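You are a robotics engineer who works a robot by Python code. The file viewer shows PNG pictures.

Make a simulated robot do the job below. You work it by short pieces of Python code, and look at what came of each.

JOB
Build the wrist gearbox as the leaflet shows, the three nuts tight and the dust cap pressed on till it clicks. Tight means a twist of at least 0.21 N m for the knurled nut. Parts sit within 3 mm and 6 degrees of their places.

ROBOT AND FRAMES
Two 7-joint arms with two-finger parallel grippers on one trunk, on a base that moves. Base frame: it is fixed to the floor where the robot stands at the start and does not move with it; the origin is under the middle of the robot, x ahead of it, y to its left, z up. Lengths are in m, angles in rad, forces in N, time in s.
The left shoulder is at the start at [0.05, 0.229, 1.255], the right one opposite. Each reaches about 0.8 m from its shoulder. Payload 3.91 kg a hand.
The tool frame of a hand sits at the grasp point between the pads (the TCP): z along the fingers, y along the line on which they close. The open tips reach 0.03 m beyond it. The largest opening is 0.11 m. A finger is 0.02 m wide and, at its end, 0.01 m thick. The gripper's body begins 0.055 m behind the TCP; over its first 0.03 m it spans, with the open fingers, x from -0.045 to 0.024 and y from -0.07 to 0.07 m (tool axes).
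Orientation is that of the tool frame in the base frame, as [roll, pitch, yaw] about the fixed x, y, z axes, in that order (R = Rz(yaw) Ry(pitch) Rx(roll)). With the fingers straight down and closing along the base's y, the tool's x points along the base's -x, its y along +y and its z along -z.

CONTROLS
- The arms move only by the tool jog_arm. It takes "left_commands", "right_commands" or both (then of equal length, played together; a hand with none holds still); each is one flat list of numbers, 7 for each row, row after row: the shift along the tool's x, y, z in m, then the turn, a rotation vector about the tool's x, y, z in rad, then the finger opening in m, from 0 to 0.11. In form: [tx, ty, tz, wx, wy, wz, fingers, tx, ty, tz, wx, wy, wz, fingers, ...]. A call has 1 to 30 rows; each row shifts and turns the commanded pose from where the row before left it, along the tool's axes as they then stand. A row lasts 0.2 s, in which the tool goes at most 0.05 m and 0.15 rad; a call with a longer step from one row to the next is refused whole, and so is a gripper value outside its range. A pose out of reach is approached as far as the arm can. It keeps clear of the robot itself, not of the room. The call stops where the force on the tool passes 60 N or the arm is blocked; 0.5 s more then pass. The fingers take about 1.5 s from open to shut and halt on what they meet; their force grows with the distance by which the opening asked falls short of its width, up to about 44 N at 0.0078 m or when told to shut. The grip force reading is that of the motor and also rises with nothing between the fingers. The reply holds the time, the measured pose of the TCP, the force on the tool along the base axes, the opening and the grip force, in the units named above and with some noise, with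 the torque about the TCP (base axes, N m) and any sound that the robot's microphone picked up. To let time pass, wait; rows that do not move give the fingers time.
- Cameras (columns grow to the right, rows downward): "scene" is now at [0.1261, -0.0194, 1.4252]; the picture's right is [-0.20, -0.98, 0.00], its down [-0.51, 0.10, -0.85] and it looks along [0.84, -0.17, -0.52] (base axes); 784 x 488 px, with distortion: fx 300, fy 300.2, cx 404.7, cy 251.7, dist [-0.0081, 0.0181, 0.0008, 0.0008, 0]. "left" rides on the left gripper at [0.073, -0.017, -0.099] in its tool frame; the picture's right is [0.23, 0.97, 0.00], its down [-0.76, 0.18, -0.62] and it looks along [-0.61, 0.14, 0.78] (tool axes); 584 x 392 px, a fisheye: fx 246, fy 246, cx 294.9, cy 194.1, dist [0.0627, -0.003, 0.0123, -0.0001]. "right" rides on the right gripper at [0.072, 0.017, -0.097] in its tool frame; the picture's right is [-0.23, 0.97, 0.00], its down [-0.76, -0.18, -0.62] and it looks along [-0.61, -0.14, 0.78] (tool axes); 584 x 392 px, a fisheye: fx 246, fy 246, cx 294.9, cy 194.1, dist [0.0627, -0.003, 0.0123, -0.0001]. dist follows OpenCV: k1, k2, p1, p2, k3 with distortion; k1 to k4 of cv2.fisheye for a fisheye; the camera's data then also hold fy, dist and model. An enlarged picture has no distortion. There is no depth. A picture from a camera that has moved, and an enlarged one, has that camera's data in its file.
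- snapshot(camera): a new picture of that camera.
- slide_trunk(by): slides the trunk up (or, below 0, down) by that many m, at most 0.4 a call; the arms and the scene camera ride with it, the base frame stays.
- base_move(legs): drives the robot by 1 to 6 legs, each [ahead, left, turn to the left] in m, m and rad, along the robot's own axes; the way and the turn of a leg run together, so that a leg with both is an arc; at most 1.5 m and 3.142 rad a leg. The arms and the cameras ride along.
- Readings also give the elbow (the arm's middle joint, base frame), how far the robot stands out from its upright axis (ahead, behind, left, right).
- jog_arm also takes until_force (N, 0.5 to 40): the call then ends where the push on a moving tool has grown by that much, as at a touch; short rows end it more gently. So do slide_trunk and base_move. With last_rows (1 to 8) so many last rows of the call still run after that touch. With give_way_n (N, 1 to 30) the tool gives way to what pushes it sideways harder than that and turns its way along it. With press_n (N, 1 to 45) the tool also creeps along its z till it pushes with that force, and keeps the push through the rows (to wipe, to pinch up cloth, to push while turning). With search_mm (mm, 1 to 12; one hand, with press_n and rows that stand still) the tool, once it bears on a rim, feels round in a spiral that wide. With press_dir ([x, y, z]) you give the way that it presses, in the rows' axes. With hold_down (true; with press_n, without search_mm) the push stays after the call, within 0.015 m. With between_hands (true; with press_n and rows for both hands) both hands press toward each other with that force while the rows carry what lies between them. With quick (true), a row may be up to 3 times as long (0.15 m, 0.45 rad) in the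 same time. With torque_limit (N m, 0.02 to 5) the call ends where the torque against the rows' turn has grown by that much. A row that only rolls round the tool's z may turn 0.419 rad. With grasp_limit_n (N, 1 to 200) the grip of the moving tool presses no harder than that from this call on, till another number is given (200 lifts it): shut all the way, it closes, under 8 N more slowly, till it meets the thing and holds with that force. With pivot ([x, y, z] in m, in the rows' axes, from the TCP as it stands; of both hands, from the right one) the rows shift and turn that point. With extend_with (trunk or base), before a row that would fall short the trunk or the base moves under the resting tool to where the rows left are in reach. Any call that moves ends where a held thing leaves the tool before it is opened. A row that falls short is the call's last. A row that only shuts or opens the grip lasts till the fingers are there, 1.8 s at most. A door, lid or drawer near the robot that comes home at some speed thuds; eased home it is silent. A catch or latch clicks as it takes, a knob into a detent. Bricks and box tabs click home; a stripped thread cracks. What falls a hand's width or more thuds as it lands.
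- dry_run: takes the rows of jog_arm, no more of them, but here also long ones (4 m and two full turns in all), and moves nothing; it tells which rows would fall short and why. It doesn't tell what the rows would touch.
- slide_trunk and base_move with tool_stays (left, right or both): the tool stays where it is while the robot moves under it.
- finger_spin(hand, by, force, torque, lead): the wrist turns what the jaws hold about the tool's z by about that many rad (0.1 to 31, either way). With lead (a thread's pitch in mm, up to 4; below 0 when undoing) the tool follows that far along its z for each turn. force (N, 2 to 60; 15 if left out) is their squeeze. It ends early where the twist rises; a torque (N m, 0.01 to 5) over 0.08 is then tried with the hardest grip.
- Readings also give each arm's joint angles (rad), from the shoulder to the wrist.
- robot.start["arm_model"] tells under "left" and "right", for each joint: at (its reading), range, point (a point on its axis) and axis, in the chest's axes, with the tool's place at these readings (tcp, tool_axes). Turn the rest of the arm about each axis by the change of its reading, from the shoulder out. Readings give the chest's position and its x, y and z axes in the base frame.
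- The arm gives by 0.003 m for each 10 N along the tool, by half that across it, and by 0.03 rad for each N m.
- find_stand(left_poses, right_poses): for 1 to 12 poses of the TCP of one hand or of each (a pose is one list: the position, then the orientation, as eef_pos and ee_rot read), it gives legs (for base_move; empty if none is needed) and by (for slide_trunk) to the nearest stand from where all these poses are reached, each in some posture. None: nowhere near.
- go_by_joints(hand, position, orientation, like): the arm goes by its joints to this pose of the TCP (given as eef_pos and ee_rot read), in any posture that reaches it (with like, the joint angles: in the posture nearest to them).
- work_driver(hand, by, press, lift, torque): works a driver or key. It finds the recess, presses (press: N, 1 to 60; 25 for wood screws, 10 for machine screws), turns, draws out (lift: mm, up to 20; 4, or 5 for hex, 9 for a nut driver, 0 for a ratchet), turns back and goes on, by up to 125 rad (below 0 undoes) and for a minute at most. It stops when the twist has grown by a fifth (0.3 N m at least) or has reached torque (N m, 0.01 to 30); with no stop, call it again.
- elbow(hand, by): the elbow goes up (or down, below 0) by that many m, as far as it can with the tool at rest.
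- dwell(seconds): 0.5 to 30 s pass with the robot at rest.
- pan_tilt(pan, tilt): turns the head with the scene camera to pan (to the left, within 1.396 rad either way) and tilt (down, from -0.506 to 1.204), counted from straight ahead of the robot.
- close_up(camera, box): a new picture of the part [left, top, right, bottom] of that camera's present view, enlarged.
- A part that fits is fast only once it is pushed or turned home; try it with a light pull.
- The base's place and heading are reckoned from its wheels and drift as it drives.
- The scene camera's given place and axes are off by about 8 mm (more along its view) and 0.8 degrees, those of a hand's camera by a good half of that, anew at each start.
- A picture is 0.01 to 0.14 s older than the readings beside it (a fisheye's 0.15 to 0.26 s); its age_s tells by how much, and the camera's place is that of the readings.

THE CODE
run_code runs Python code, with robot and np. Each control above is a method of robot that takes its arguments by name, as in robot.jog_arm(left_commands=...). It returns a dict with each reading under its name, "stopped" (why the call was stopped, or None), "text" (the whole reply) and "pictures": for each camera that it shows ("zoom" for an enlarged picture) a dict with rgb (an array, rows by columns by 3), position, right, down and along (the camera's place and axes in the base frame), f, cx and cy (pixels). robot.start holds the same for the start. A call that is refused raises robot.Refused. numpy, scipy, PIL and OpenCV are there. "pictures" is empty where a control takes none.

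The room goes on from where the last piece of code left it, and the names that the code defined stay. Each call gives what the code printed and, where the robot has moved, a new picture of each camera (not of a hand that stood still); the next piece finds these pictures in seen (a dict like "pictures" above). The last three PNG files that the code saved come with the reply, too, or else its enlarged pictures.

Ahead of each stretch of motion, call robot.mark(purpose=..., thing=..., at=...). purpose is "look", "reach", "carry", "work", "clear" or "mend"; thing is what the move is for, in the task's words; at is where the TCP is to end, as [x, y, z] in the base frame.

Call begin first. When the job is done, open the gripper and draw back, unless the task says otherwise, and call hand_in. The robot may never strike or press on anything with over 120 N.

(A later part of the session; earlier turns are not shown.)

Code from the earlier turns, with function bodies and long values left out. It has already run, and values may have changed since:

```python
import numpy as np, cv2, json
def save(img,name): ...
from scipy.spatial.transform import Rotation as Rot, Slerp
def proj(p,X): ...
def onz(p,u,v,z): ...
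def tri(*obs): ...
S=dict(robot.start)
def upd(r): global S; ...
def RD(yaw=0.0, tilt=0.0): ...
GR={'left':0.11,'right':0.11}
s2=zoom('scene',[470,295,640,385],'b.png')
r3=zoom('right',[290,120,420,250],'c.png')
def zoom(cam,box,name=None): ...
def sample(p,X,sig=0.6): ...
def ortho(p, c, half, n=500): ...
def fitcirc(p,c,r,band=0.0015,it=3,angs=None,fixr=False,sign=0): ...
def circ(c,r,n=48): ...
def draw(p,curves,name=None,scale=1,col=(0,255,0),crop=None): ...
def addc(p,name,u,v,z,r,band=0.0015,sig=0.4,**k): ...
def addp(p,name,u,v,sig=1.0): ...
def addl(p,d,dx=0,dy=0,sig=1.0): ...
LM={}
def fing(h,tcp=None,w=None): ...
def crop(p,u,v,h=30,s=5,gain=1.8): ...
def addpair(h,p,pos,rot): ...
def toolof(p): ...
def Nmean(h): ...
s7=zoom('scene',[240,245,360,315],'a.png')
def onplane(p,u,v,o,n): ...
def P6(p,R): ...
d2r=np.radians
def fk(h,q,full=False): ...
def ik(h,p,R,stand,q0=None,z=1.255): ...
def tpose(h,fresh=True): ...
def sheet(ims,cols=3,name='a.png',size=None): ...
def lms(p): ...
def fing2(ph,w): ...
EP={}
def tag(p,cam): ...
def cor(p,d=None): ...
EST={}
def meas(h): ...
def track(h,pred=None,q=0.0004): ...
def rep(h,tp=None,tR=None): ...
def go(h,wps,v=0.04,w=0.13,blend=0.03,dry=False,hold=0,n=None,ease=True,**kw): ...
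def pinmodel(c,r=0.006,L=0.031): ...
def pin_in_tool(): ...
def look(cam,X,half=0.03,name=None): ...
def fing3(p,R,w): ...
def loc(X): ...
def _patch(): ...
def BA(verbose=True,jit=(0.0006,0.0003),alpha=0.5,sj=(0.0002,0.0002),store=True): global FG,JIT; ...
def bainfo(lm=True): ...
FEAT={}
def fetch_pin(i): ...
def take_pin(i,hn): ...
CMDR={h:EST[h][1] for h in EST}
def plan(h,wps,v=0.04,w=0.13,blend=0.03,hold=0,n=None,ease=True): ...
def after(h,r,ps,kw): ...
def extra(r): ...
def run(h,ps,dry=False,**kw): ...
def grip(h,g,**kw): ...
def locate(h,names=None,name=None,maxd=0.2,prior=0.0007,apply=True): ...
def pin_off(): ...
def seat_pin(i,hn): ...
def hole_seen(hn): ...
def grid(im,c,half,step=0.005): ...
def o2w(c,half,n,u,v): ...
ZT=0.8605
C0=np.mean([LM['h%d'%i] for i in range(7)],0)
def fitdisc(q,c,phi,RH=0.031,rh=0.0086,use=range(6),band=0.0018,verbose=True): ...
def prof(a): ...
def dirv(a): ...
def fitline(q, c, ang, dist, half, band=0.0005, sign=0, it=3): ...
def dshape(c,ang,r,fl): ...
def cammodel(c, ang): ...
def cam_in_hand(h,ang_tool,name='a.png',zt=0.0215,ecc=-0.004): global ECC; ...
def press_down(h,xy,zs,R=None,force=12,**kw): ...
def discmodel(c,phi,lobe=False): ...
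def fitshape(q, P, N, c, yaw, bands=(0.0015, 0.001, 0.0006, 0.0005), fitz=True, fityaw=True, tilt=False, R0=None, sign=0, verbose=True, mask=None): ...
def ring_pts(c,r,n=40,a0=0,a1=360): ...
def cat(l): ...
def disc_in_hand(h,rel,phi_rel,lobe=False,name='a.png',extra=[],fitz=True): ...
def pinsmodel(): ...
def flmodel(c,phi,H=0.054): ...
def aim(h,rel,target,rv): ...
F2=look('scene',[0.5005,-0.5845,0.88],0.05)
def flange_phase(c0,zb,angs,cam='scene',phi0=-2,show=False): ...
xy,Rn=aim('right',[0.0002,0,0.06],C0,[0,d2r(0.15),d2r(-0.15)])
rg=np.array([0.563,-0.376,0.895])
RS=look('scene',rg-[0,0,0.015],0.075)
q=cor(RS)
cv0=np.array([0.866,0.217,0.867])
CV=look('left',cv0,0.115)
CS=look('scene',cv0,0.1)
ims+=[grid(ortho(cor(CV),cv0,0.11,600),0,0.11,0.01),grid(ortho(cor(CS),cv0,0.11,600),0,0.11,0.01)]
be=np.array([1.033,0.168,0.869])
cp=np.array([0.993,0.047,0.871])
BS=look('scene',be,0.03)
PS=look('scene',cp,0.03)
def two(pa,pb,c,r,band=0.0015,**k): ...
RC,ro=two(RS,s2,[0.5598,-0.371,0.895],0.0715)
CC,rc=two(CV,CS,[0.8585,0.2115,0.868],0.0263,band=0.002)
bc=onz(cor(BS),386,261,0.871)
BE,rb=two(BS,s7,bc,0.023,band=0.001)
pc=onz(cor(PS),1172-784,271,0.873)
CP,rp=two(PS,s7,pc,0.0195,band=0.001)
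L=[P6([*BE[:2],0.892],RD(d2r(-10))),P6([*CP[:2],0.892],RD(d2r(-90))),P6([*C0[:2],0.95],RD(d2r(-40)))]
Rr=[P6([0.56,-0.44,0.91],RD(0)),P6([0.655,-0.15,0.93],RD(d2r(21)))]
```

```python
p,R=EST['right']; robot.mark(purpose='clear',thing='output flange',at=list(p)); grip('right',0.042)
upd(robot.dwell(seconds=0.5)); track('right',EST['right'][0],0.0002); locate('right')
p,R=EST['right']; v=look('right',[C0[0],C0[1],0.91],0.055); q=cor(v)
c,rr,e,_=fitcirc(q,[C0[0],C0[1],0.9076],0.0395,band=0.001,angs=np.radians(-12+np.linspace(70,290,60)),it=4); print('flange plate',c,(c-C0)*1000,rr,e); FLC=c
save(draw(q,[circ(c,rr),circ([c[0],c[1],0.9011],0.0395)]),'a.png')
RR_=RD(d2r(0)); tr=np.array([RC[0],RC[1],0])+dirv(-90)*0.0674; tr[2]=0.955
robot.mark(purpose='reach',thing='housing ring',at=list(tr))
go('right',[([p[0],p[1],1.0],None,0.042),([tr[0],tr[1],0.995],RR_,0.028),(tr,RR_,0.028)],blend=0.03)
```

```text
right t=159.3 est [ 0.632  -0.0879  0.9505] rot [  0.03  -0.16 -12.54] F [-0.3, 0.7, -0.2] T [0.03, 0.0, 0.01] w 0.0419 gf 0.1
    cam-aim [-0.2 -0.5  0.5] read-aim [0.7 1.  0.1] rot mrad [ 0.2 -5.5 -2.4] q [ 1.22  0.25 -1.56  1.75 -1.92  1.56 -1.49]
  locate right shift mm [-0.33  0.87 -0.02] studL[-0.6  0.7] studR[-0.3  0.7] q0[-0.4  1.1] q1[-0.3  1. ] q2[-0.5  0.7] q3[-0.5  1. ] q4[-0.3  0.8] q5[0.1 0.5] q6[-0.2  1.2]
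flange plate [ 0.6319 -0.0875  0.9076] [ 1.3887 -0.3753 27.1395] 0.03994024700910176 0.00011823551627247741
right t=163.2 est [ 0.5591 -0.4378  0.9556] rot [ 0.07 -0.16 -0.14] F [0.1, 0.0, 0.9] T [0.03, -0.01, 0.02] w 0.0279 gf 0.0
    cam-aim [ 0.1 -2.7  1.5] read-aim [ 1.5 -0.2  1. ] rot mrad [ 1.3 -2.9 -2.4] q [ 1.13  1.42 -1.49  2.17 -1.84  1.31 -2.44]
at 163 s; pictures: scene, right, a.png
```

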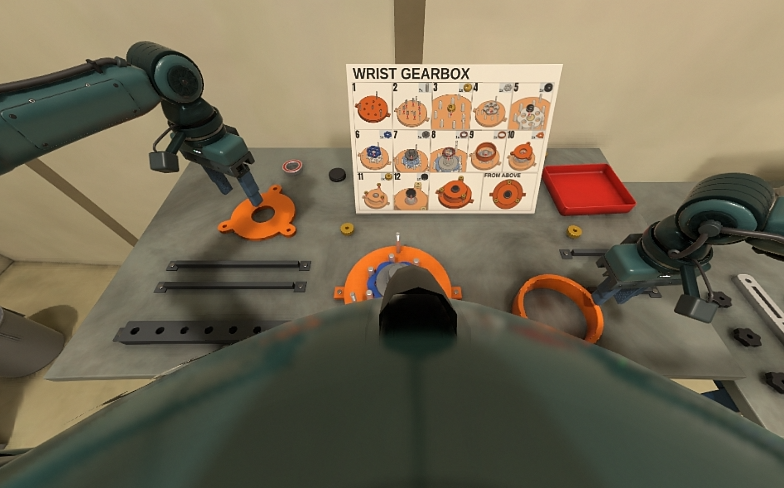

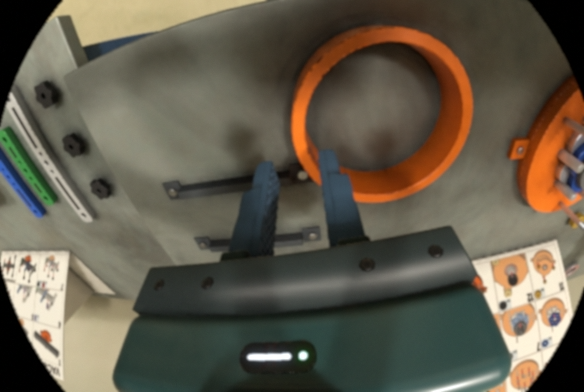

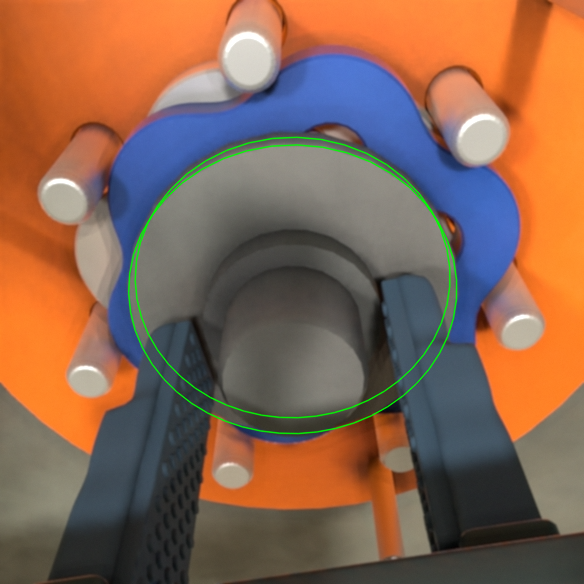

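```python
def leg_to(x,y,th):
    x0,y0,t0=S['robot x, y, heading']; d=th-t0; s=np.sinc(d/2/np.pi)
    v=Rot.from_euler('z',-(t0+d/2)).apply([x-x0,y-y0,0])/s; return [float(v[0]),float(v[1]),float(d)]
stL=(0.292,0.0,-0.62)
for n,(h,p_,y) in {'bear':('left',[1.026,.167,.892],-10),'bearup':('left',[1.026,.167,.95],-10),'cap':('left',[.987,.0475,.892],-90),'ctr':('left',[.63,-.087,.95],-50),'ctrup':('left',[.63,-.087,1.02],-50),'park':('left',[.8,.2,1.01],-30),'cover':('left',[.82,.14,.89],-39),'nutA':('left',[.794,.015,.895],-40),'studL':('left',[.594,-.01,.97],-40),'studF':('left',[.716,-.094,.97],-40),'ring':('right',[.559,-.437,.91],0),'ringc':('right',[.655,-.15,.93],21)}.items():
    q_,e=ik(h,p_,RD(d2r(y)),stL,q0=S[h+'_joint angles'],z=1.258); print(n,np.round(q_,2),round(e,1))
lg=leg_to(*stL); print(lg)
```

```text
bear [ 1.08  0.93 -1.28  0.69  1.47 -1.28  0.18] 0.0
bearup [ 1.24  1.04 -1.43  0.85  1.54 -1.36  0.25] 0.0
cap [ 1.16  0.85 -1.44  0.95  1.46 -1.27 -0.86] 0.0
ctr [ 1.18  0.73 -1.59  2.18  1.17 -1.51  1.21] 0.0
ctrup [ 1.35  0.74 -1.52  2.25  1.38 -1.6   1.25] 0.0
park [ 1.17  1.75 -1.42  2.09  1.51 -1.32  0.44] 0.0
cover [ 1.08  1.41 -1.62  1.86  1.32 -1.08  0.45] 0.0
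nutA [ 1.06  1.1  -1.51  1.86  1.23 -1.26  0.73] 0.0
studL [ 1.94  0.64 -2.43  2.46  1.26 -0.95  1.71] 7.1
studF [ 1.22  0.8  -1.48  1.98  1.29 -1.52  1.1 ] 0.0
ring [ 1.29  0.72 -1.69  1.61 -1.8   1.29 -2.83] 0.0
ringc [ 1.29 -0.01 -1.69  1.46 -1.84  1.43 -2.61] 0.0
[0.008588639038508223, 0.0749806211413979, -0.542]
at 163 s; pictures: none, as the robot has not moved
```

```python
robot.mark(purpose='reach',thing='bearing',at=[1.026,0.167,0.92])
r=upd(robot.base_move(legs=[lg],tool_stays='both')); print(r['text'])
r=upd(robot.pan_tilt(pan=0.62,tilt=0.66))
```

```text
clock: 168.0
left_eef_pos: [0.8, 0.2, 1.0083]
left_ee_rot: [-3.133, 0.001, 2.616]
left_contact_force: [0.4, 0.4, 0.3]
left_wrist_torque: [0.0, -0.02, -0.02]
left_gripper_width: 0.0655
left_finger_force: 0.0
left_joint angles: [1.164, 1.763, -1.41, 2.075, 1.525, -1.319, 0.417]
left_elbow: [0.6159, 0.4242, 1.2723]
right_eef_pos: [0.5601, -0.4376, 0.9559]
right_ee_rot: [-3.139, -0.001, 3.14]
right_contact_force: [-0.2, -0.3, 0.3]
right_wrist_torque: [0.01, -0.01, -0.02]
right_gripper_width: 0.0279
right_finger_force: 0.0
right_joint angles: [1.276, 0.75, -1.513, 1.686, -1.803, 1.454, -2.817]
right_elbow: [0.2722, -0.5095, 1.1826]
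trunk travel left (down, up): [-0.474, 0.029]
robot x, y, heading: [0.2905, -0.0043, -0.617]
stands out: [0.523, 0.295, 0.594, 0.49]
chest position: [0.2901, -0.0039, 1.2532]
chest axes: [[0.8148, -0.5797, 0.0001], [0.5797, 0.8148, 0.0002], [-0.0002, -0.0001, 1.0]]
head pan, tilt: [-0.002, 0.948]
at 169 s; pictures: scene
```

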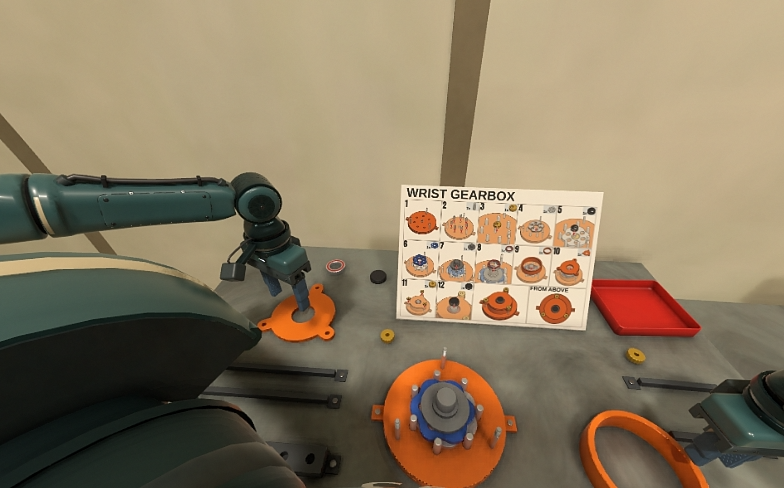

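```python
def reregister(cands,verbose=True):
    obs=[];ims=[]
    for cam,n,r,band,sg in cands:
        X=LM[n]; z=look(cam,X,0.014)
        if z is None: continue
        q=cor(z)
        best=min([fitcirc(q,X+[dx,dy,0],r,band=band,it=4,sign=sg) for dx in np.arange(-2,3)*0.0017 for dy in np.arange(-2,3)*0.0017],key=lambda x:x[2]+abs(x[1]-r)*0.5)
        c,rr,e,_=best; good=e<0.00012 and abs(rr/r-1)<0.1
        ims.append(draw(q,[circ(c,rr),X[None]],col=(0,255,0) if good else (255,0,0))); print(cam,n,np.round((c-X)[:2]*1000,2),round(rr*1000,2),round(e*1000,3),good)
        if good: obs.append((X,c,z,n,proj(q,c)[0]))
    sheet(ims,4,size=350); return obs
EPOCH=2; EP[1]=np.zeros(6)
for h in('left','right'): track(h); 
obs=reregister([('scene',n,0.003,0.0012,-1) for n in('studL','studR','studF')]+[('scene',n,0.0042,0.0008,-1) for n in('scrA','scrB','scrE','scrRack','tabL')]+[('left',n,0.0042,0.0008,-1) for n in('scrB','scrD')]+[('right',n,0.0042,0.0008,-1) for n in('scrF','scrG','scrE')])
```

```text
scene studL [ 0.63 -0.19] 2.98 0.018 True
scene studR [ 0.51 -0.02] 2.98 0.017 True
scene studF [ 0.26 -0.19] 2.97 0.019 True
scene scrA [-1.67  3.43] 4.16 0.183 False
scene scrB [1.03 0.79] 4.16 0.144 False
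scene scrE [ 2.87 -1.77] 4.21 0.211 False
scene scrRack [-3.42  1.7 ] 4.22 0.182 False
scene tabL [-1.67  1.76] 4.16 0.193 False
left scrB [-3.54 -2.82] 4.21 0.228 False
right scrF [-3.45 -3.37] 4.22 0.116 True
right scrG [-3.39 -3.43] 4.17 0.161 False
right scrE [-3.48  1.71] 4.14 0.029 True
at 169 s; pictures: a.png
```

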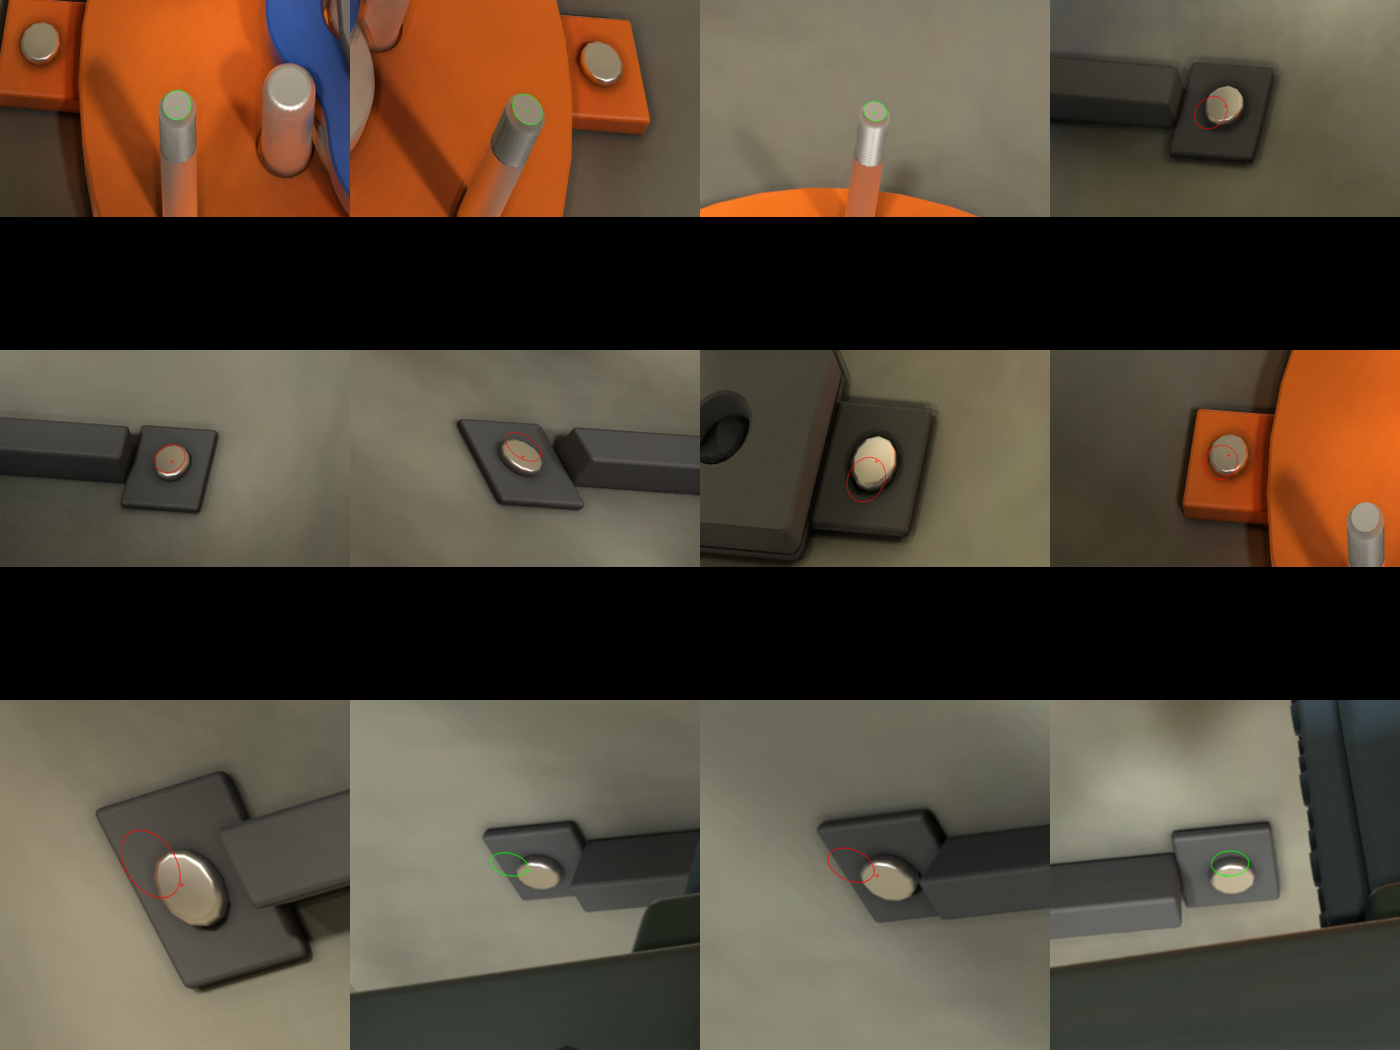

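```python
for n in('scrA','scrB','scrC','scrD','scrRack'): FEAT.pop(n)
SS=np.array([0.00047,-0.00013,0])   # scene camera's view minus model in this stand
v=look('scene',[C0[0],C0[1],0.915],0.045); q=cor(v)
h_,rr,e,_=fitcirc(q,[C0[0]+0.001,C0[1],0.9362],0.0152,band=0.001,it=4); print('hub',(h_-SS-C0)*1000,rr,e)
c_,rr2,e,_=fitcirc(q,[C0[0]+0.001,C0[1],0.9076],0.0397,band=0.001,it=4); print('plate',(c_-SS-C0)*1000,rr2,e)
save(draw(q,[circ(h_,rr),circ(c_,rr2),circ([c_[0],c_[1],0.9011],rr2),circ([c_[0],c_[1],0.9136],0.021),circ([c_[0],c_[1],0.9136],0.016)]),'a.png')
CMDR['left']=EST['left'][1]; CMDR['right']=EST['right'][1]
RBe=RD(d2r(-30)); t=np.array([BE[0],BE[1],0.915])
wp=[(t+[-0.01,0,0.06],RBe,0.07),(t,RBe,0.068)]; go('left',wp,dry=True)
robot.mark(purpose='reach',thing='bearing',at=list(t))
go('left',wp,v=0.035,blend=0.04,hold=2)
BL=look('left',BE,0.032); q=cor(BL)
BP,BN=cat([ring_pts([0,0,0],0.0234,60),ring_pts([0,0,0],0.01905,60)])
b_,_=fitshape(q,BP,BN,BE,0,fityaw=False,bands=(0.002,0.0015,0.001,0.0005))
save(draw(q,[circ(b_,0.0234),circ(b_,0.01905),circ(b_-[0,0,0.0007],0.026),circ(b_-[0,0,0.0007],0.0162),circ(b_-[0,0,0.0095],0.0162)]),'b.png')
```

```text
hub [ 2.018  -0.4769 55.7395] 0.014826457706688285 3.5365698187353294e-05
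plate [ 1.2588 -0.2561 27.1395] 0.03945295906369596 6.94881524502533e-05
10 rows every row is in reach
left t=172.1 est [1.0251 0.1679 0.9149] rot [  0.11  -0.17 -30.02] F [-0.6, 0.1, 0.3] T [0.03, -0.01, -0.01] w 0.0684 gf 0.1
    cam-aim [-1.5  1.   0.2] read-aim [-1.6  0.5 -0.6] rot mrad [ 1.  -3.3 -0.4] q [ 1.16  0.99 -1.36  0.76  1.52 -1.31 -0.14]
  shape [1.0257 0.1675 0.8708] yaw 0.0 tilt [0. 0.] med 0.016 inl 1.0
at 172 s; pictures: scene, left, a.png, b.png
```

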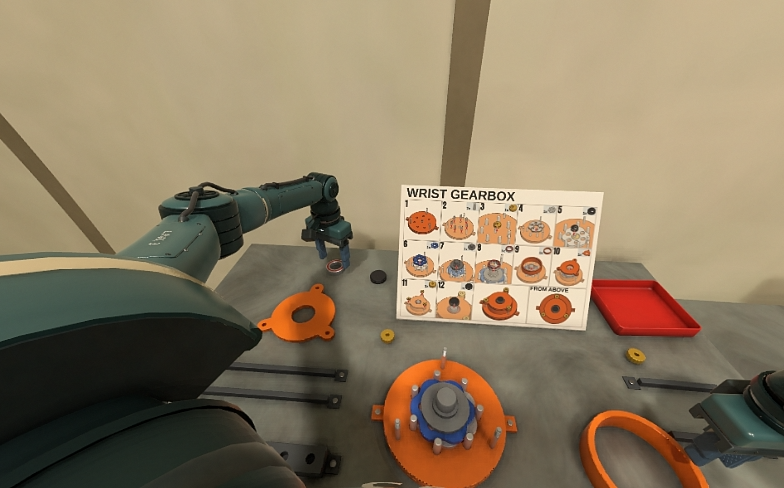

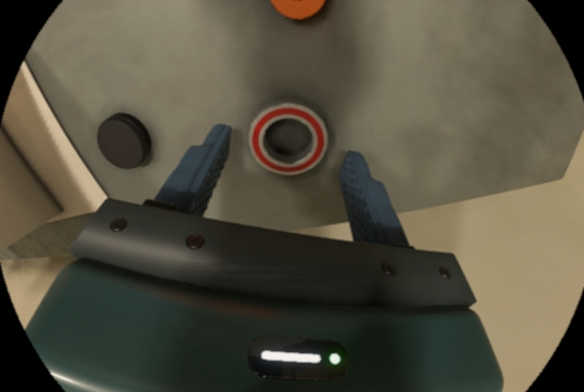

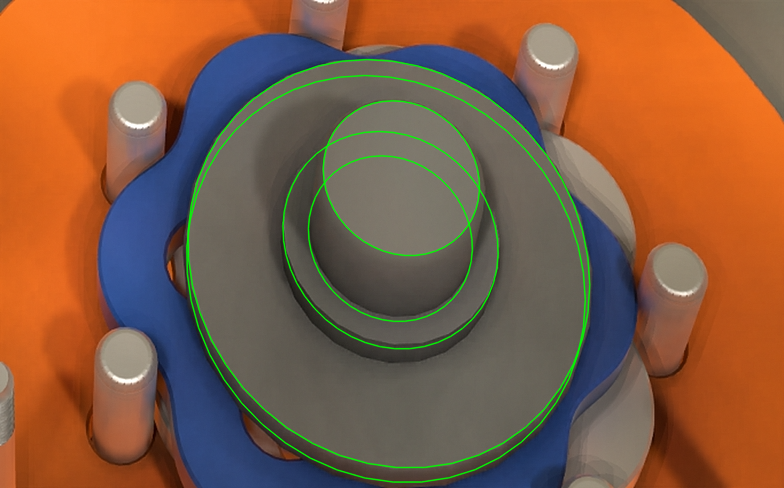

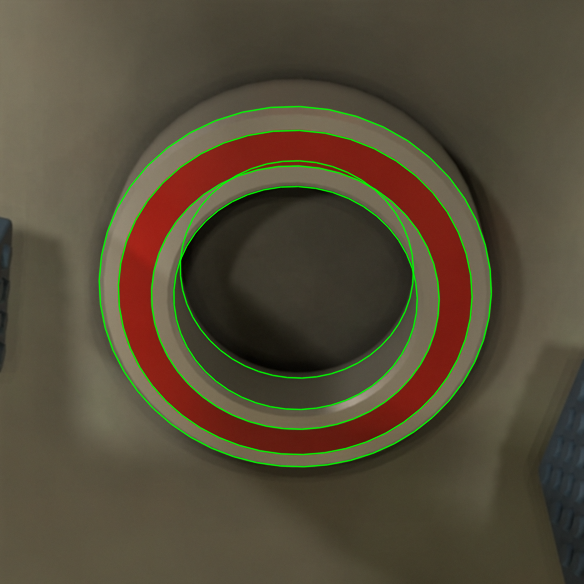

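```python
CL=look('left',CP,0.03)
t=np.array([b_[0],b_[1],b_[2]+0.0214]); robot.mark(purpose='reach',thing='bearing',at=list(t))
go('left',[(t,RBe,0.064)],v=0.015); grip('left',0.044)
def bearing_in_hand(rel,extra=[]):
    p,R=EST['left']; c=p+R.apply(rel); q=cor(look('left',c,0.03))
    c,_,tl=fitshape(q,BP,BN,c,0,fityaw=False,tilt=True); c,_=fitshape(q,BP,BN,c,0,fityaw=False,R0=R*RD().inv()); rel=R.inv().apply(c-p); print('  in tool',rel*1000)
    save(draw(q,[circ(c,0.0234),circ(c,0.01905)]+extra),'a.png'); return c,rel
c,relBe=bearing_in_hand([0,0,0.0214])
HUB=np.array([C0[0]+0.0013,C0[1]-0.0003,0.9379])
p,R=EST['left']; Rt=RD(d2r(-50)); t=HUB-Rt.apply([relBe[0],relBe[1],0]); t[2]=0.9735
robot.mark(purpose='carry',thing='bearing',at=list(t))
go('left',[([p[0]-0.01,p[1],0.96],None,None),([0.82,0.09,1.005],RD(d2r(-40)),None),([t[0],t[1],1.01],Rt,None),(t,Rt,None)],v=0.04,blend=0.035,hold=2)
locate('left',name='b.png')
c,relBe=bearing_in_hand(relBe,[circ(HUB,0.0148)]); print((c-HUB)*1000)
```

```text
left t=173.3 est [1.0261 0.1676 0.8923] rot [  0.05  -0.1  -29.92] F [0.9, 0.0, 1.4] T [-0.02, 0.0, -0.01] w 0.0643 gf 0.0
    cam-aim [0.3 1.  0.1] read-aim [ 1.4 -0.3  0.2] rot mrad [ 0.3 -1.8  1.4] q [ 1.12  0.93 -1.35  0.67  1.52 -1.27 -0.19]
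left t=174.5 est [1.0262 0.1677 0.8923] rot [  0.02  -0.1  -29.92] F [0.4, -0.4, 0.1] T [0.03, 0.01, 0.0] w 0.0509 gf 43.3
    cam-aim [-0.1  0.9  0. ] read-aim [ 1.  -0.4  0.1] rot mrad [-0.1 -1.8  1.4] q [ 1.12  0.93 -1.35  0.67  1.52 -1.27 -0.19]
  shape [1.025  0.1683 0.8716] yaw 0.0 tilt [-0.    0.09] med 0.015 inl 1.0
  shape [1.0251 0.1683 0.8715] yaw 0.0 tilt [0. 0.] med 0.018 inl 1.0
  in tool [ 1.3204 -0.0311 20.8018]
left t=178.4 est [ 0.6329 -0.0885  0.9733] rot [  0.02   0.03 -49.8 ] F [-0.3, 0.9, -0.5] T [-0.01, -0.04, 0.0] w 0.0509 gf 43.6
    cam-aim [-0.1  0.2  0.3] read-aim [ 0.8 -0.7 -1. ] rot mrad [0.6 0.3 3.6] q [ 1.17  0.75 -1.48  2.21  1.23 -1.6   1.19]
  locate left shift mm [ 0.15 -1.6   0.36] studR[ 0.5 -2.1] q1[-0.  -1.4] q2[ 0.3 -1.9]
  shape [ 0.6321 -0.089   0.9531] yaw 0.0 tilt [0.13 0.21] med 0.016 inl 1.0
  shape [ 0.6322 -0.0891  0.953 ] yaw 0.0 tilt [0. 0.] med 0.02 inl 1.0
  in tool [ 1.3435  0.0162 20.6992]
[ 0.3264 -1.6787 15.0761]
at 178 s; pictures: scene, left, b.png, a.png
```

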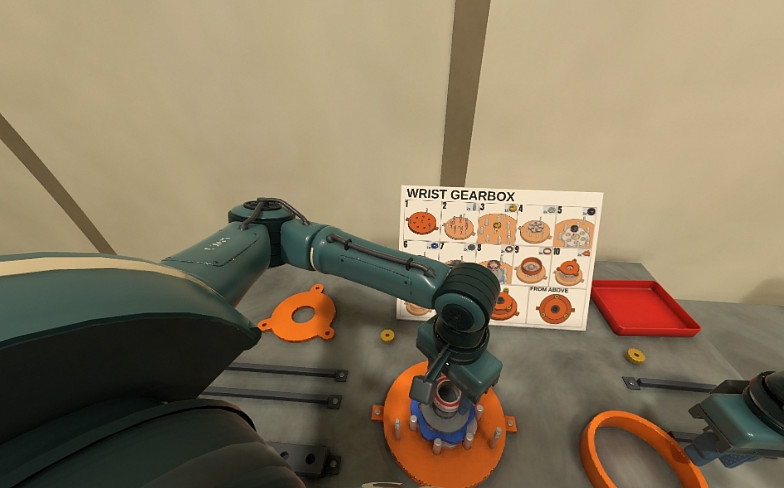

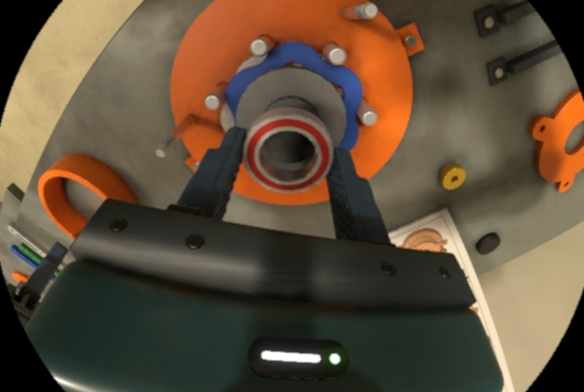

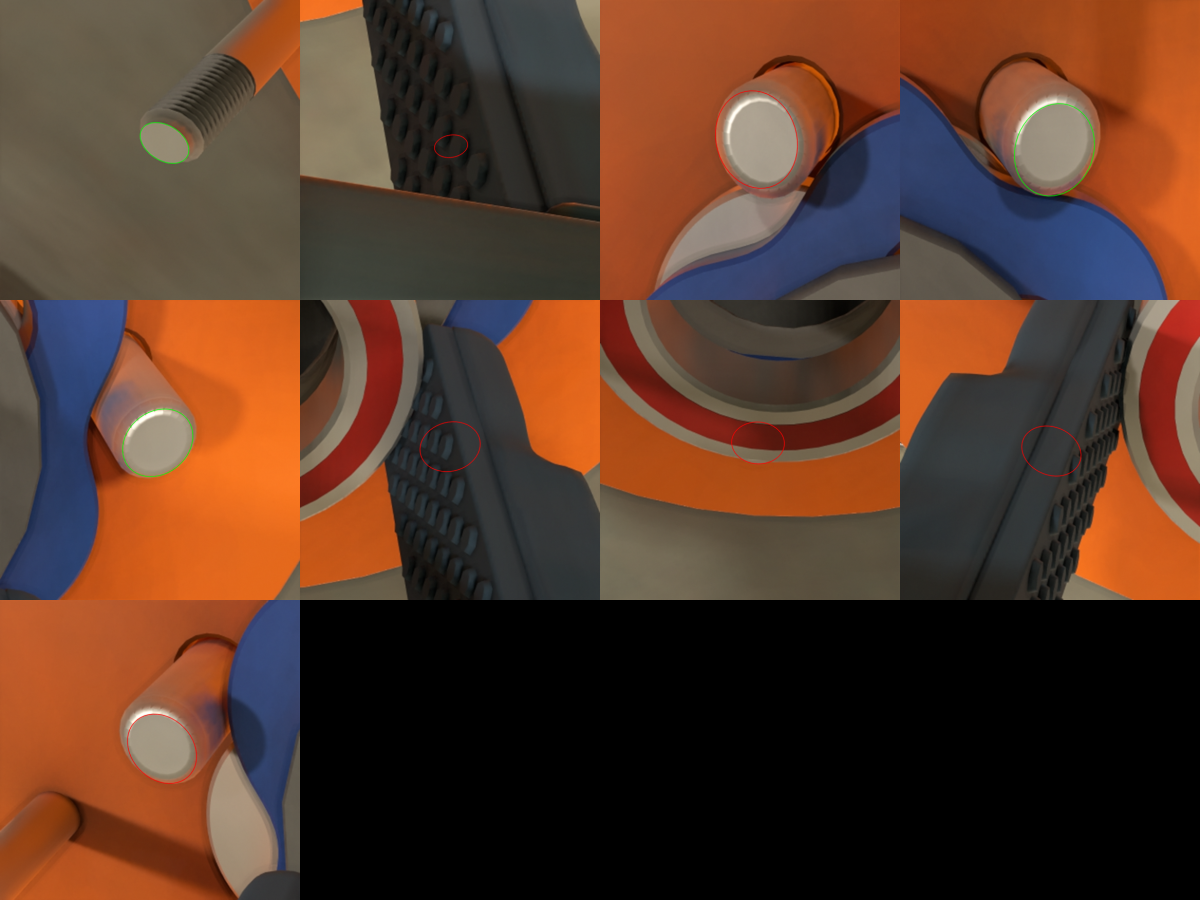

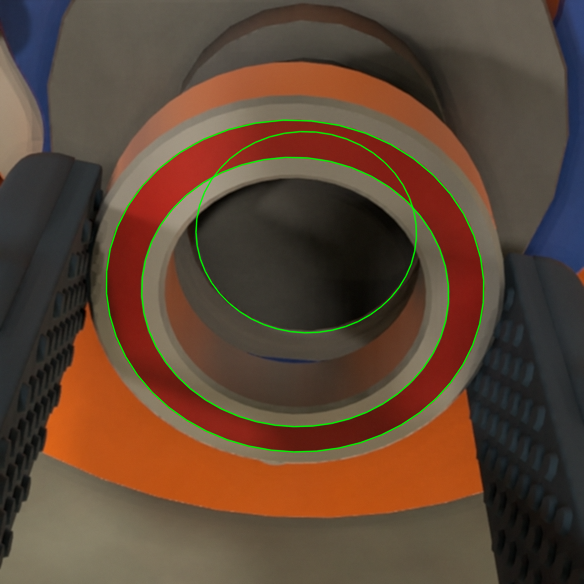

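```python
q=cor(look('left',[HUB[0],HUB[1],0.9076],0.045))
c_,rr2,e,_=fitcirc(q,[HUB[0],HUB[1],0.9076],0.0395,band=0.001,it=4,angs=np.radians(130+np.linspace(-110,110,60))); print('plate',(c_-HUB)*1000,rr2,e)
q=cor(look('left',HUB,0.02)); c2,rr,e,_=fitcirc(q,HUB,0.0148,band=0.0008,it=4,angs=np.radians(-50+np.linspace(-80,80,40)),fixr=True); print('hub far edge',(c2-HUB)*1000,e)
v=look('scene',c,0.03); q=cor(v); cs_,_=fitshape(q,BP,BN,c+SS,0,fityaw=False,fitz=False); print('scene bearing',(cs_-SS-HUB)*1000)
save(draw(q,[circ(cs_,0.0234),circ(HUB+SS,0.0148)]),'a.png')
```

```text
plate [ -0.2629   0.0125 -30.3   ] 0.03998537209405239 8.885363703921637e-05
hub far edge [-0.3427  0.0106  0.    ] 8.732424361213107e-05
  shape [ 0.633  -0.0893  0.953 ] yaw 0.0 tilt [0. 0.] med 0.026 inl 0.9
scene bearing [ 0.6762 -1.7676 15.0761]
at 178 s; pictures: a.png
```

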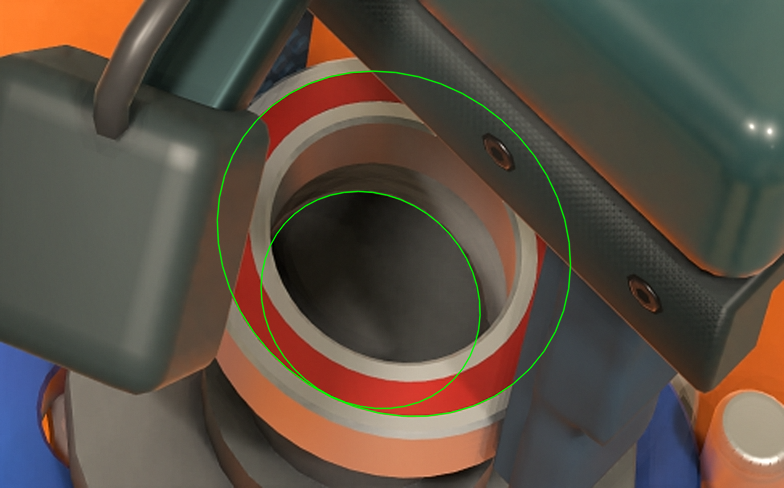

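```python
p,R=EST['left']; xy=p+[-0.00063,0.00172,0]; xy2=xy+[-0.0014,0.0003,0]
robot.mark(purpose='work',thing='bearing onto the hub',at=[xy2[0],xy2[1],0.946])
zs=[(0.9725,0),(0.9705,0),(0.9685,0),(0.966,0),(0.962,0),(0.958,0.3),(0.954,0.7),(0.951,1),(0.948,1),(0.946,1),(0.944,1),(0.942,1),(0.940,1),(0.938,1),(0.936,1)]
run('left',[(np.array([*(xy+(xy2-xy)*f)[:2],z]),CMDR['left'],GR['left']) for z,f in zs],until_force=14)
```

```text
>> stopped in row 12 (left hand): the force on the tool changed by as much as was asked; the commanded pose now lies on the row's line, as far along as the tool got | 
left t=181.4 est [ 0.6322 -0.0881  0.9505] rot [  0.02  -0.21 -49.87] F [0.2, 0.7, 1.3] T [-0.05, -0.06, 0.03] w 0.0509 gf 43.4
    cam-aim [ 1.   0.  15.2] read-aim [ 1.4 -0.1 13.9] rot mrad [-1.1 -3.4  2.2] q [ 1.12  0.75 -1.51  2.18  1.16 -1.56  1.18]
at 181 s; pictures: scene, left
```

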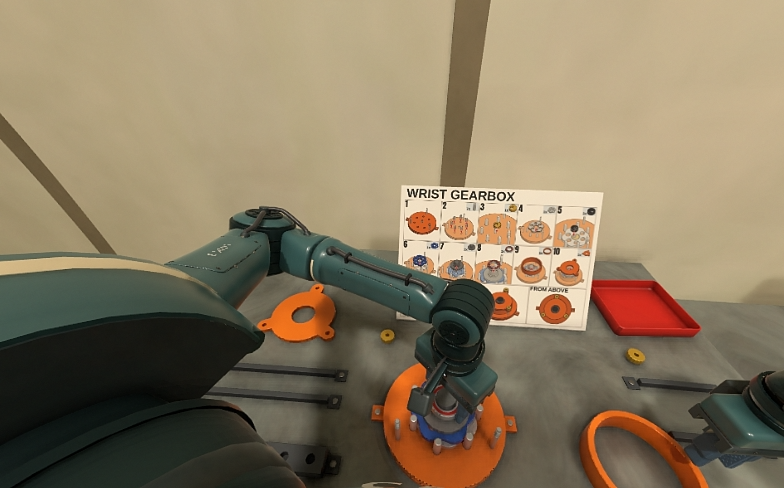

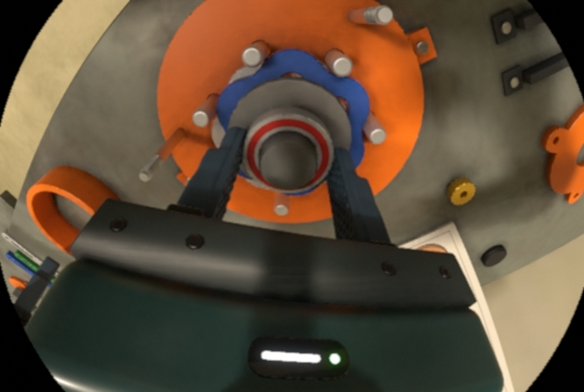

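```python
upd(robot.dwell(seconds=0.5)); track('left'); locate('left'); track('right',EST['right'][0],0.0002)
c,rel=bearing_in_hand(relBe); print('bearing top',c,(c-C0)*1000)
# heights on the flange from the oblique view taken while it stood on the bench
def fitz(q,c,r,z0,angs,span=0.003):
    P,N=ring_pts([0,0,0],r,40,*angs); best=None
    zs=np.linspace(z0-span,z0+span,61); sc=[]
    for z in zs:
        X=P+[c[0],c[1],z]; d=sample(q,X+N*0.00015)-sample(q,X-N*0.00015); sc.append(np.linalg.norm(d,axis=1).mean())
    sc=np.array(sc); k=[i for i in range(1,60) if sc[i]>sc[i-1] and sc[i]>sc[i+1] and sc[i]>0.4*sc.max()]
    return [(round(zs[i],4),round(sc[i],1)) for i in k]
q=cor(F2); fc=[0.4998,-0.5833]
print('plate top',fitz(q,fc,0.0398,0.8855,(70,140)),'plate bottom',fitz(q,fc,0.0398,0.879,(70,140)))
for r in(0.021,0.0215,0.022): print(r,'collar top',fitz(q,fc,r,0.8915,(70,140)),'bottom',fitz(q,fc,r,0.8855,(70,140)))
print('hub base',fitz(q,fc,0.016,0.8915,(70,140)),'hub top',fitz(q,fc,0.0148,0.9145,(-110,-40)))
q=cor(BS); print('bearing top',fitz(q,BE,0.0234,0.871,(160,240)),'bottom',fitz(q,BE,0.026,0.861,(160,240)))
sheet([look('scene',[C0[0],C0[1],0.918],0.035)['rgb'],look('right',[C0[0],C0[1],0.92],0.03)['rgb']],2,'b.png')
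```

```text
locate left shift mm [-0.52  0.01 -1.  ] studR[-0.5  0.6] q0[0.3 0.4] q1[-1.4  0.1] q2[-1.4 -0.1] q4[-1.3  0.5] q6[-0.6  0.6]
  shape [ 0.6308 -0.087   0.929 ] yaw 0.0 tilt [-0.06 -0.02] med 0.014 inl 0.98
  shape [ 0.6308 -0.0871  0.9289] yaw 0.0 tilt [0. 0.] med 0.016 inl 0.97
  in tool [ 1.3817  0.008  20.6334]
bearing top [ 0.6308 -0.0871  0.9289] [ 0.2722  0.0355 48.4343]
plate top [(np.float64(0.8852), np.float32(8.0)), (np.float64(0.8856), np.float32(8.5))] plate bottom [(np.float64(0.8779), np.float32(33.9))]
0.021 collar top [(np.float64(0.8936), np.float32(28.7))] bottom [(np.float64(0.8855), np.float32(32.1))]
0.0215 collar top [(np.float64(0.8941), np.float32(29.3))] bottom [(np.float64(0.8861), np.float32(31.3))]
0.022 collar top [] bottom [(np.float64(0.8866), np.float32(31.2))]
hub base [(np.float64(0.8935), np.float32(27.9))] hub top [(np.float64(0.9155), np.float32(31.2))]
bearing top [(np.float64(0.8683), np.float32(77.1)), (np.float64(0.8696), np.float32(45.8)), (np.float64(0.8711), np.float32(54.0))] bottom [(np.float64(0.859), np.float32(17.1)), (np.float64(0.8598), np.float32(27.3))]
Traceback (most recent call last):
  File "code91", line 17, in <module>
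    sheet([look('scene',[C0[0],C0[1],0.918],0.035)['rgb'],look('right',[C0[0],C0[1],0.92],0.03)['rgb']],2,'b.png')
                                                          ~~~~~~~~~~~~~~~~~~~~~~~~~~~~~~~~~~~~~^^^^^^^
TypeError: 'NoneType' object is not subscriptable
at 182 s; pictures: scene, a.png
```

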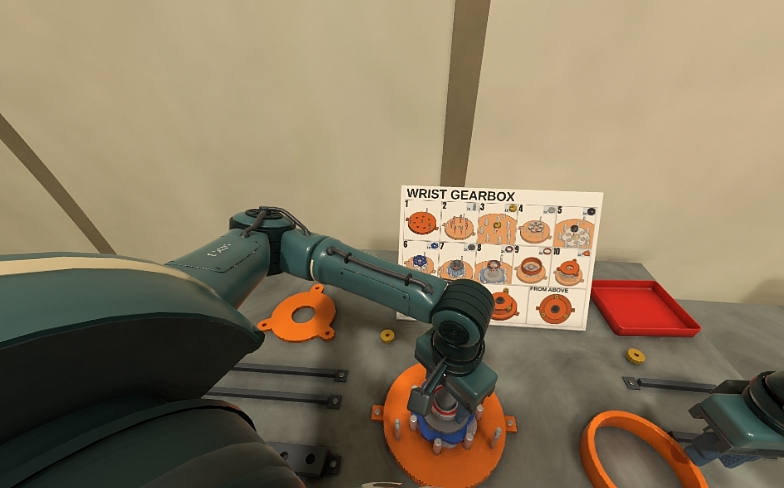

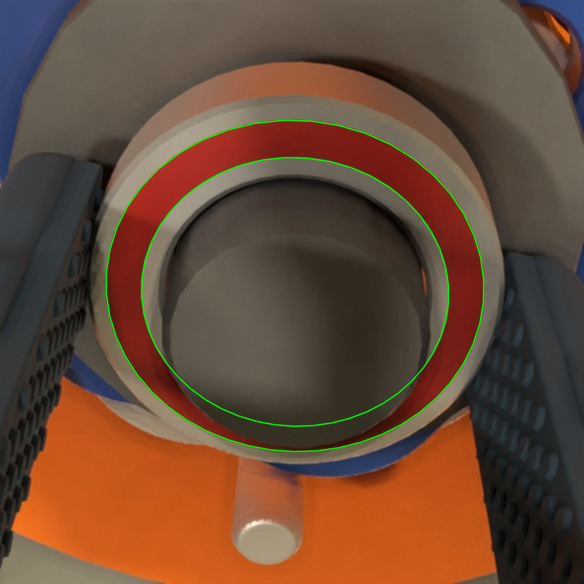

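```python
KP,KN=cat([ring_pts([0,0,0],0.0263,60)]+[ring_pts(0.0853*dirv(120*k),0.0045,24) for k in range(3)])
q=cor(CS); kc,kp=fitshape(q,KP,KN,CC,d2r(-9),fitz=False,bands=(0.002,0.0015,0.001,0.0006))
for k in range(3):
    c,rr,e,_=fitcirc(q,kc+0.0853*dirv(np.degrees(kp)+120*k),0.0045,band=0.001); print(c,np.linalg.norm(c-kc),rr)
print([ (np.linalg.norm((LM[n]-C0)[:2]),np.degrees(np.arctan2(*(LM[n]-C0)[1::-1]))) for n in('studF','studL','studR')])
p,R=EST['left']; robot.mark(purpose='clear',thing='bearing',at=list(p)); grip('left',0.062)
RCv=RD(kp); t=kc+dirv(np.degrees(kp))*0.0815; t[2]=0.925
robot.mark(purpose='reach',thing='cover',at=list(t)); p,R=EST['left']
go('left',[([p[0],p[1],1.0],None,0.062),([0.80,0.11,1.0],RD(d2r(-28)),0.05),([t[0],t[1],0.98],RCv,0.046),(t,RCv,0.046)],blend=0.035,hold=2)
track('right',EST['right'][0],0.0002)
RG1=look('right',RC,0.085); q=cor(RG1)
GP,GN=cat([ring_pts([0,0,0],0.072,120),ring_pts([0,0,0],0.0629,120)])
rc_,_,tl=fitshape(q,GP,GN,RC,0,fityaw=False,tilt=True); rc_,_=fitshape(q,GP,GN,RC,0,fityaw=False)
save(draw(q,[circ(rc_,0.072,100),circ(rc_,0.0629,100),circ([*rc_[:2],ZT],0.0629,100)]),'a.png')
```

```text
shape [0.8558 0.2113 0.8708] yaw -8.91 tilt [0. 0.] med 0.181 inl 0.46
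[0.9395 0.1981 0.8708] 0.08470521227231553 0.004591136913407604
[0.8253 0.2905 0.8708] 0.08485838112548906 0.004622502417127121
[0.8025 0.1453 0.8708] 0.08481232991462467 0.004657620584789271
[(np.float64(0.08544744915880442), np.float64(-4.416410829265632)), (np.float64(0.08537969980025018), np.float64(115.51560310041215)), (np.float64(0.08529557012050533), np.float64(-124.45100064021943))]
left t=182.4 est [ 0.6316 -0.0881  0.9497] rot [  0.03  -0.2  -49.92] F [-0.7, -0.2, -0.3] T [-0.01, 0.04, 0.03] w 0.0621 gf 0.0
    cam-aim [-0.2  0.2  1.6] read-aim [ 0.1 -0.1 -0. ] rot mrad [-1.  -3.2  1.4] q [ 1.12  0.74 -1.51  2.19  1.16 -1.56  1.18]
left t=186.2 est [0.936  0.2    0.9252] rot [-0.12  0.17 -9.12] F [0.7, 0.0, 0.5] T [-0.02, -0.01, 0.03] w 0.0459 gf 0.0
    cam-aim [-1.9  2.6  0.4] read-aim [0.3 3.  0.7] rot mrad [-1.9  3.2 -3.6] q [ 1.07  1.36 -1.41  1.38  1.54 -1.23  0.48]
  shape [ 0.5596 -0.3682  0.897 ] yaw 0.0 tilt [0.21 0.49] med 0.175 inl 0.45
  shape [ 0.5594 -0.3681  0.8971] yaw 0.0 tilt [0. 0.] med 0.155 inl 0.48
at 186 s; pictures: scene, left, a.png
```

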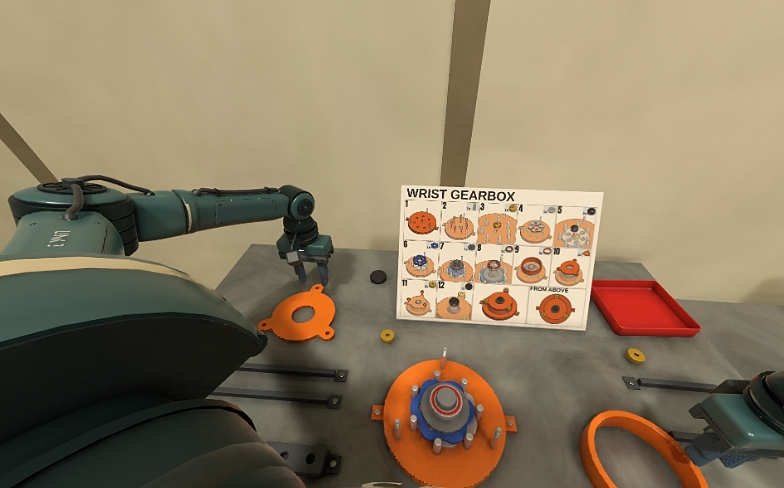

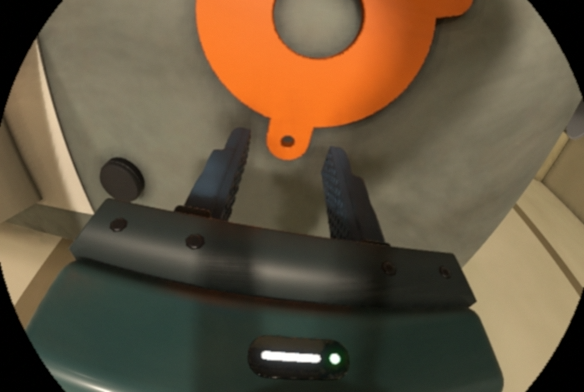

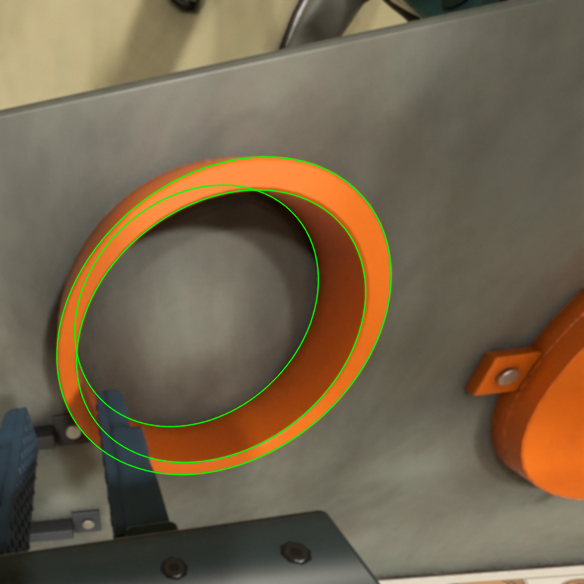

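```python
t=rc_+dirv(-90)*0.0671; t[2]=rc_[2]+0.009
robot.mark(purpose='reach',thing='housing ring',at=list(t))
go('right',[(t,RR_,0.024)],v=0.02); grip('right',0.0)
def ring_in_hand(rel,extra=[],name='a.png'):
    p,R=EST['right']; c=p+R.apply(rel); q=cor(look('right',c,0.085))
    def mask(Pw): return np.linalg.norm((Pw-p)[:,:2],axis=1)>0.03
    c,_,tl=fitshape(q,GP,GN,c,0,fityaw=False,tilt=True,bands=(0.003,0.002,0.0015,0.001,0.0007),mask=mask); rel=R.inv().apply(c-p); print('  in tool',rel*1000)
    Rr=Rot.from_rotvec([*tl,0]); cv=[Rr.apply(circ([0,0,z],r,100))+c for r,z in((0.072,0),(0.0629,0),(0.0629,-0.036))]
    save(draw(q,cv+extra),name); return c,rel,tl
c,relR,tl0=ring_in_hand([0,0.0671,0.009])
p,R=EST['right']; Rt=RD(d2r(21.2)); t=C0-Rt.apply([relR[0],relR[1],0]); t[2]=0.967
wp=[([p[0],p[1],1.01],None,None),([t[0],t[1],1.01],Rt,None),(t,Rt,None)]
go('right',wp,dry=True)
```

```text
right t=187.8 est [ 0.5591 -0.4352  0.9059] rot [-0.05 -0.04 -0.02] F [0.5, 0.1, -0.1] T [0.01, 0.0, -0.01] w 0.0248 gf 0.1
    cam-aim [-0.9 -0.3 -0.5] read-aim [-1.   0.2 -0.7] rot mrad [-0.8 -0.6 -0.4] q [ 1.2   0.72 -1.55  1.62 -1.87  1.36 -2.83]
right t=188.6 est [ 0.559  -0.4352  0.9059] rot [-0.04 -0.07 -0.05] F [0.4, -0.4, -0.1] T [-0.03, 0.02, -0.03] w 0.0091 gf 44.0
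    cam-aim [-0.4 -0.3 -0.2] read-aim [-0.5  0.1 -0.4] rot mrad [-0.7 -1.3 -0.9] q [ 1.2   0.72 -1.55  1.62 -1.87  1.36 -2.83]
  shape [ 0.5591 -0.3674  0.8943] yaw 0.0 tilt [ 1.98 -0.17] med 0.242 inl 0.34
  in tool [-0.091  67.8319 11.4956]
14 rows every row is in reach
at 189 s; pictures: scene, right, a.png
```

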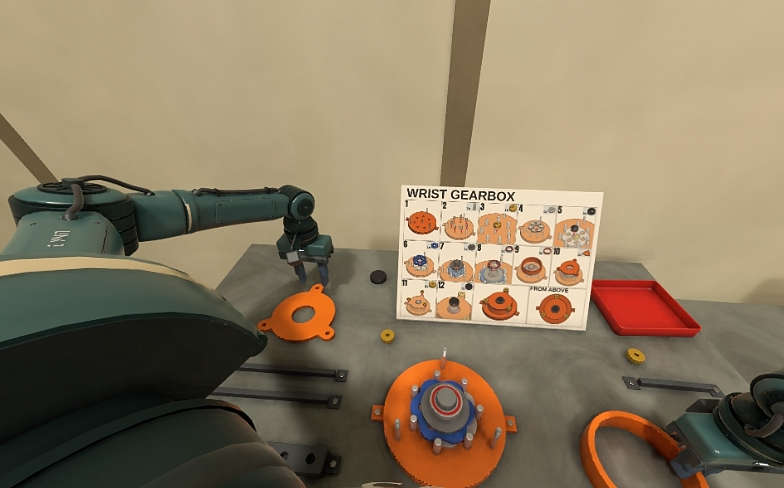

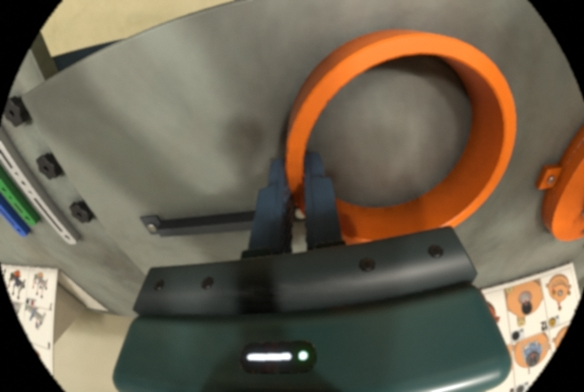

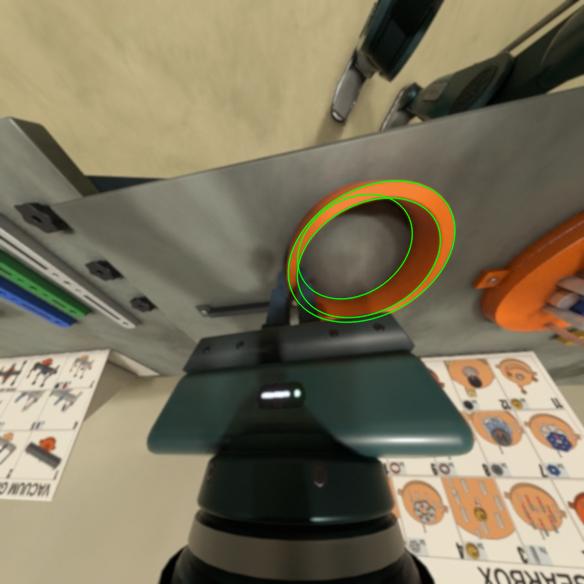

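```python
relR=np.array([0,0.0672,0.009]); t=C0-Rt.apply([relR[0],relR[1],0]); t[2]=0.967
wp=[([p[0],p[1],1.012],None,None),([t[0],t[1],1.012],Rt,None),(t,Rt,None)]
robot.mark(purpose='carry',thing='housing ring',at=list(t))
go('right',wp,v=0.03,blend=0.035,hold=2)
locate('right',['studL','studR','studF'],name='b.png')
p,R=EST['right']; c=p+R.apply(relR)
def ringcv(c,tl=(0,0)):
    Rr=Rot.from_rotvec([*tl,0]); return [Rr.apply(circ([0,0,z],r,200))+c for r,z in((0.072,-0.0005),(0.0627,-0.0005),(0.0627,-0.0355),(0.072,-0.0355))]
VS=look('scene',c-[0,0,0.015],0.08); VH=[look('right',c+0.066*dirv(a)-[0,0,0.012],0.03) for a in(250,200,150,100)]
save(draw(cor(VS),ringcv(c+SS)),'a.png'); sheet([draw(cor(v),ringcv(c)+pinsmodel()) for v in VH],2,'c.png')
```

```text
right t=192.7 est [ 0.6552 -0.15    0.9669] rot [ 0.1  -0.09 21.48] F [0.5, -0.1, -5.0] T [-0.27, -0.12, -0.01] w 0.0091 gf 43.9
    cam-aim [ 0.8 -0.8 -0.1] read-aim [ 0.7 -0.2 -0.4] rot mrad [ 2.  -1.2  4.9] q [ 1.31 -0.01 -1.6   1.5  -1.83  1.52 -2.61]
  locate right shift mm [0. 0. 0.]
at 193 s; pictures: scene, right, b.png, a.png, c.png
```

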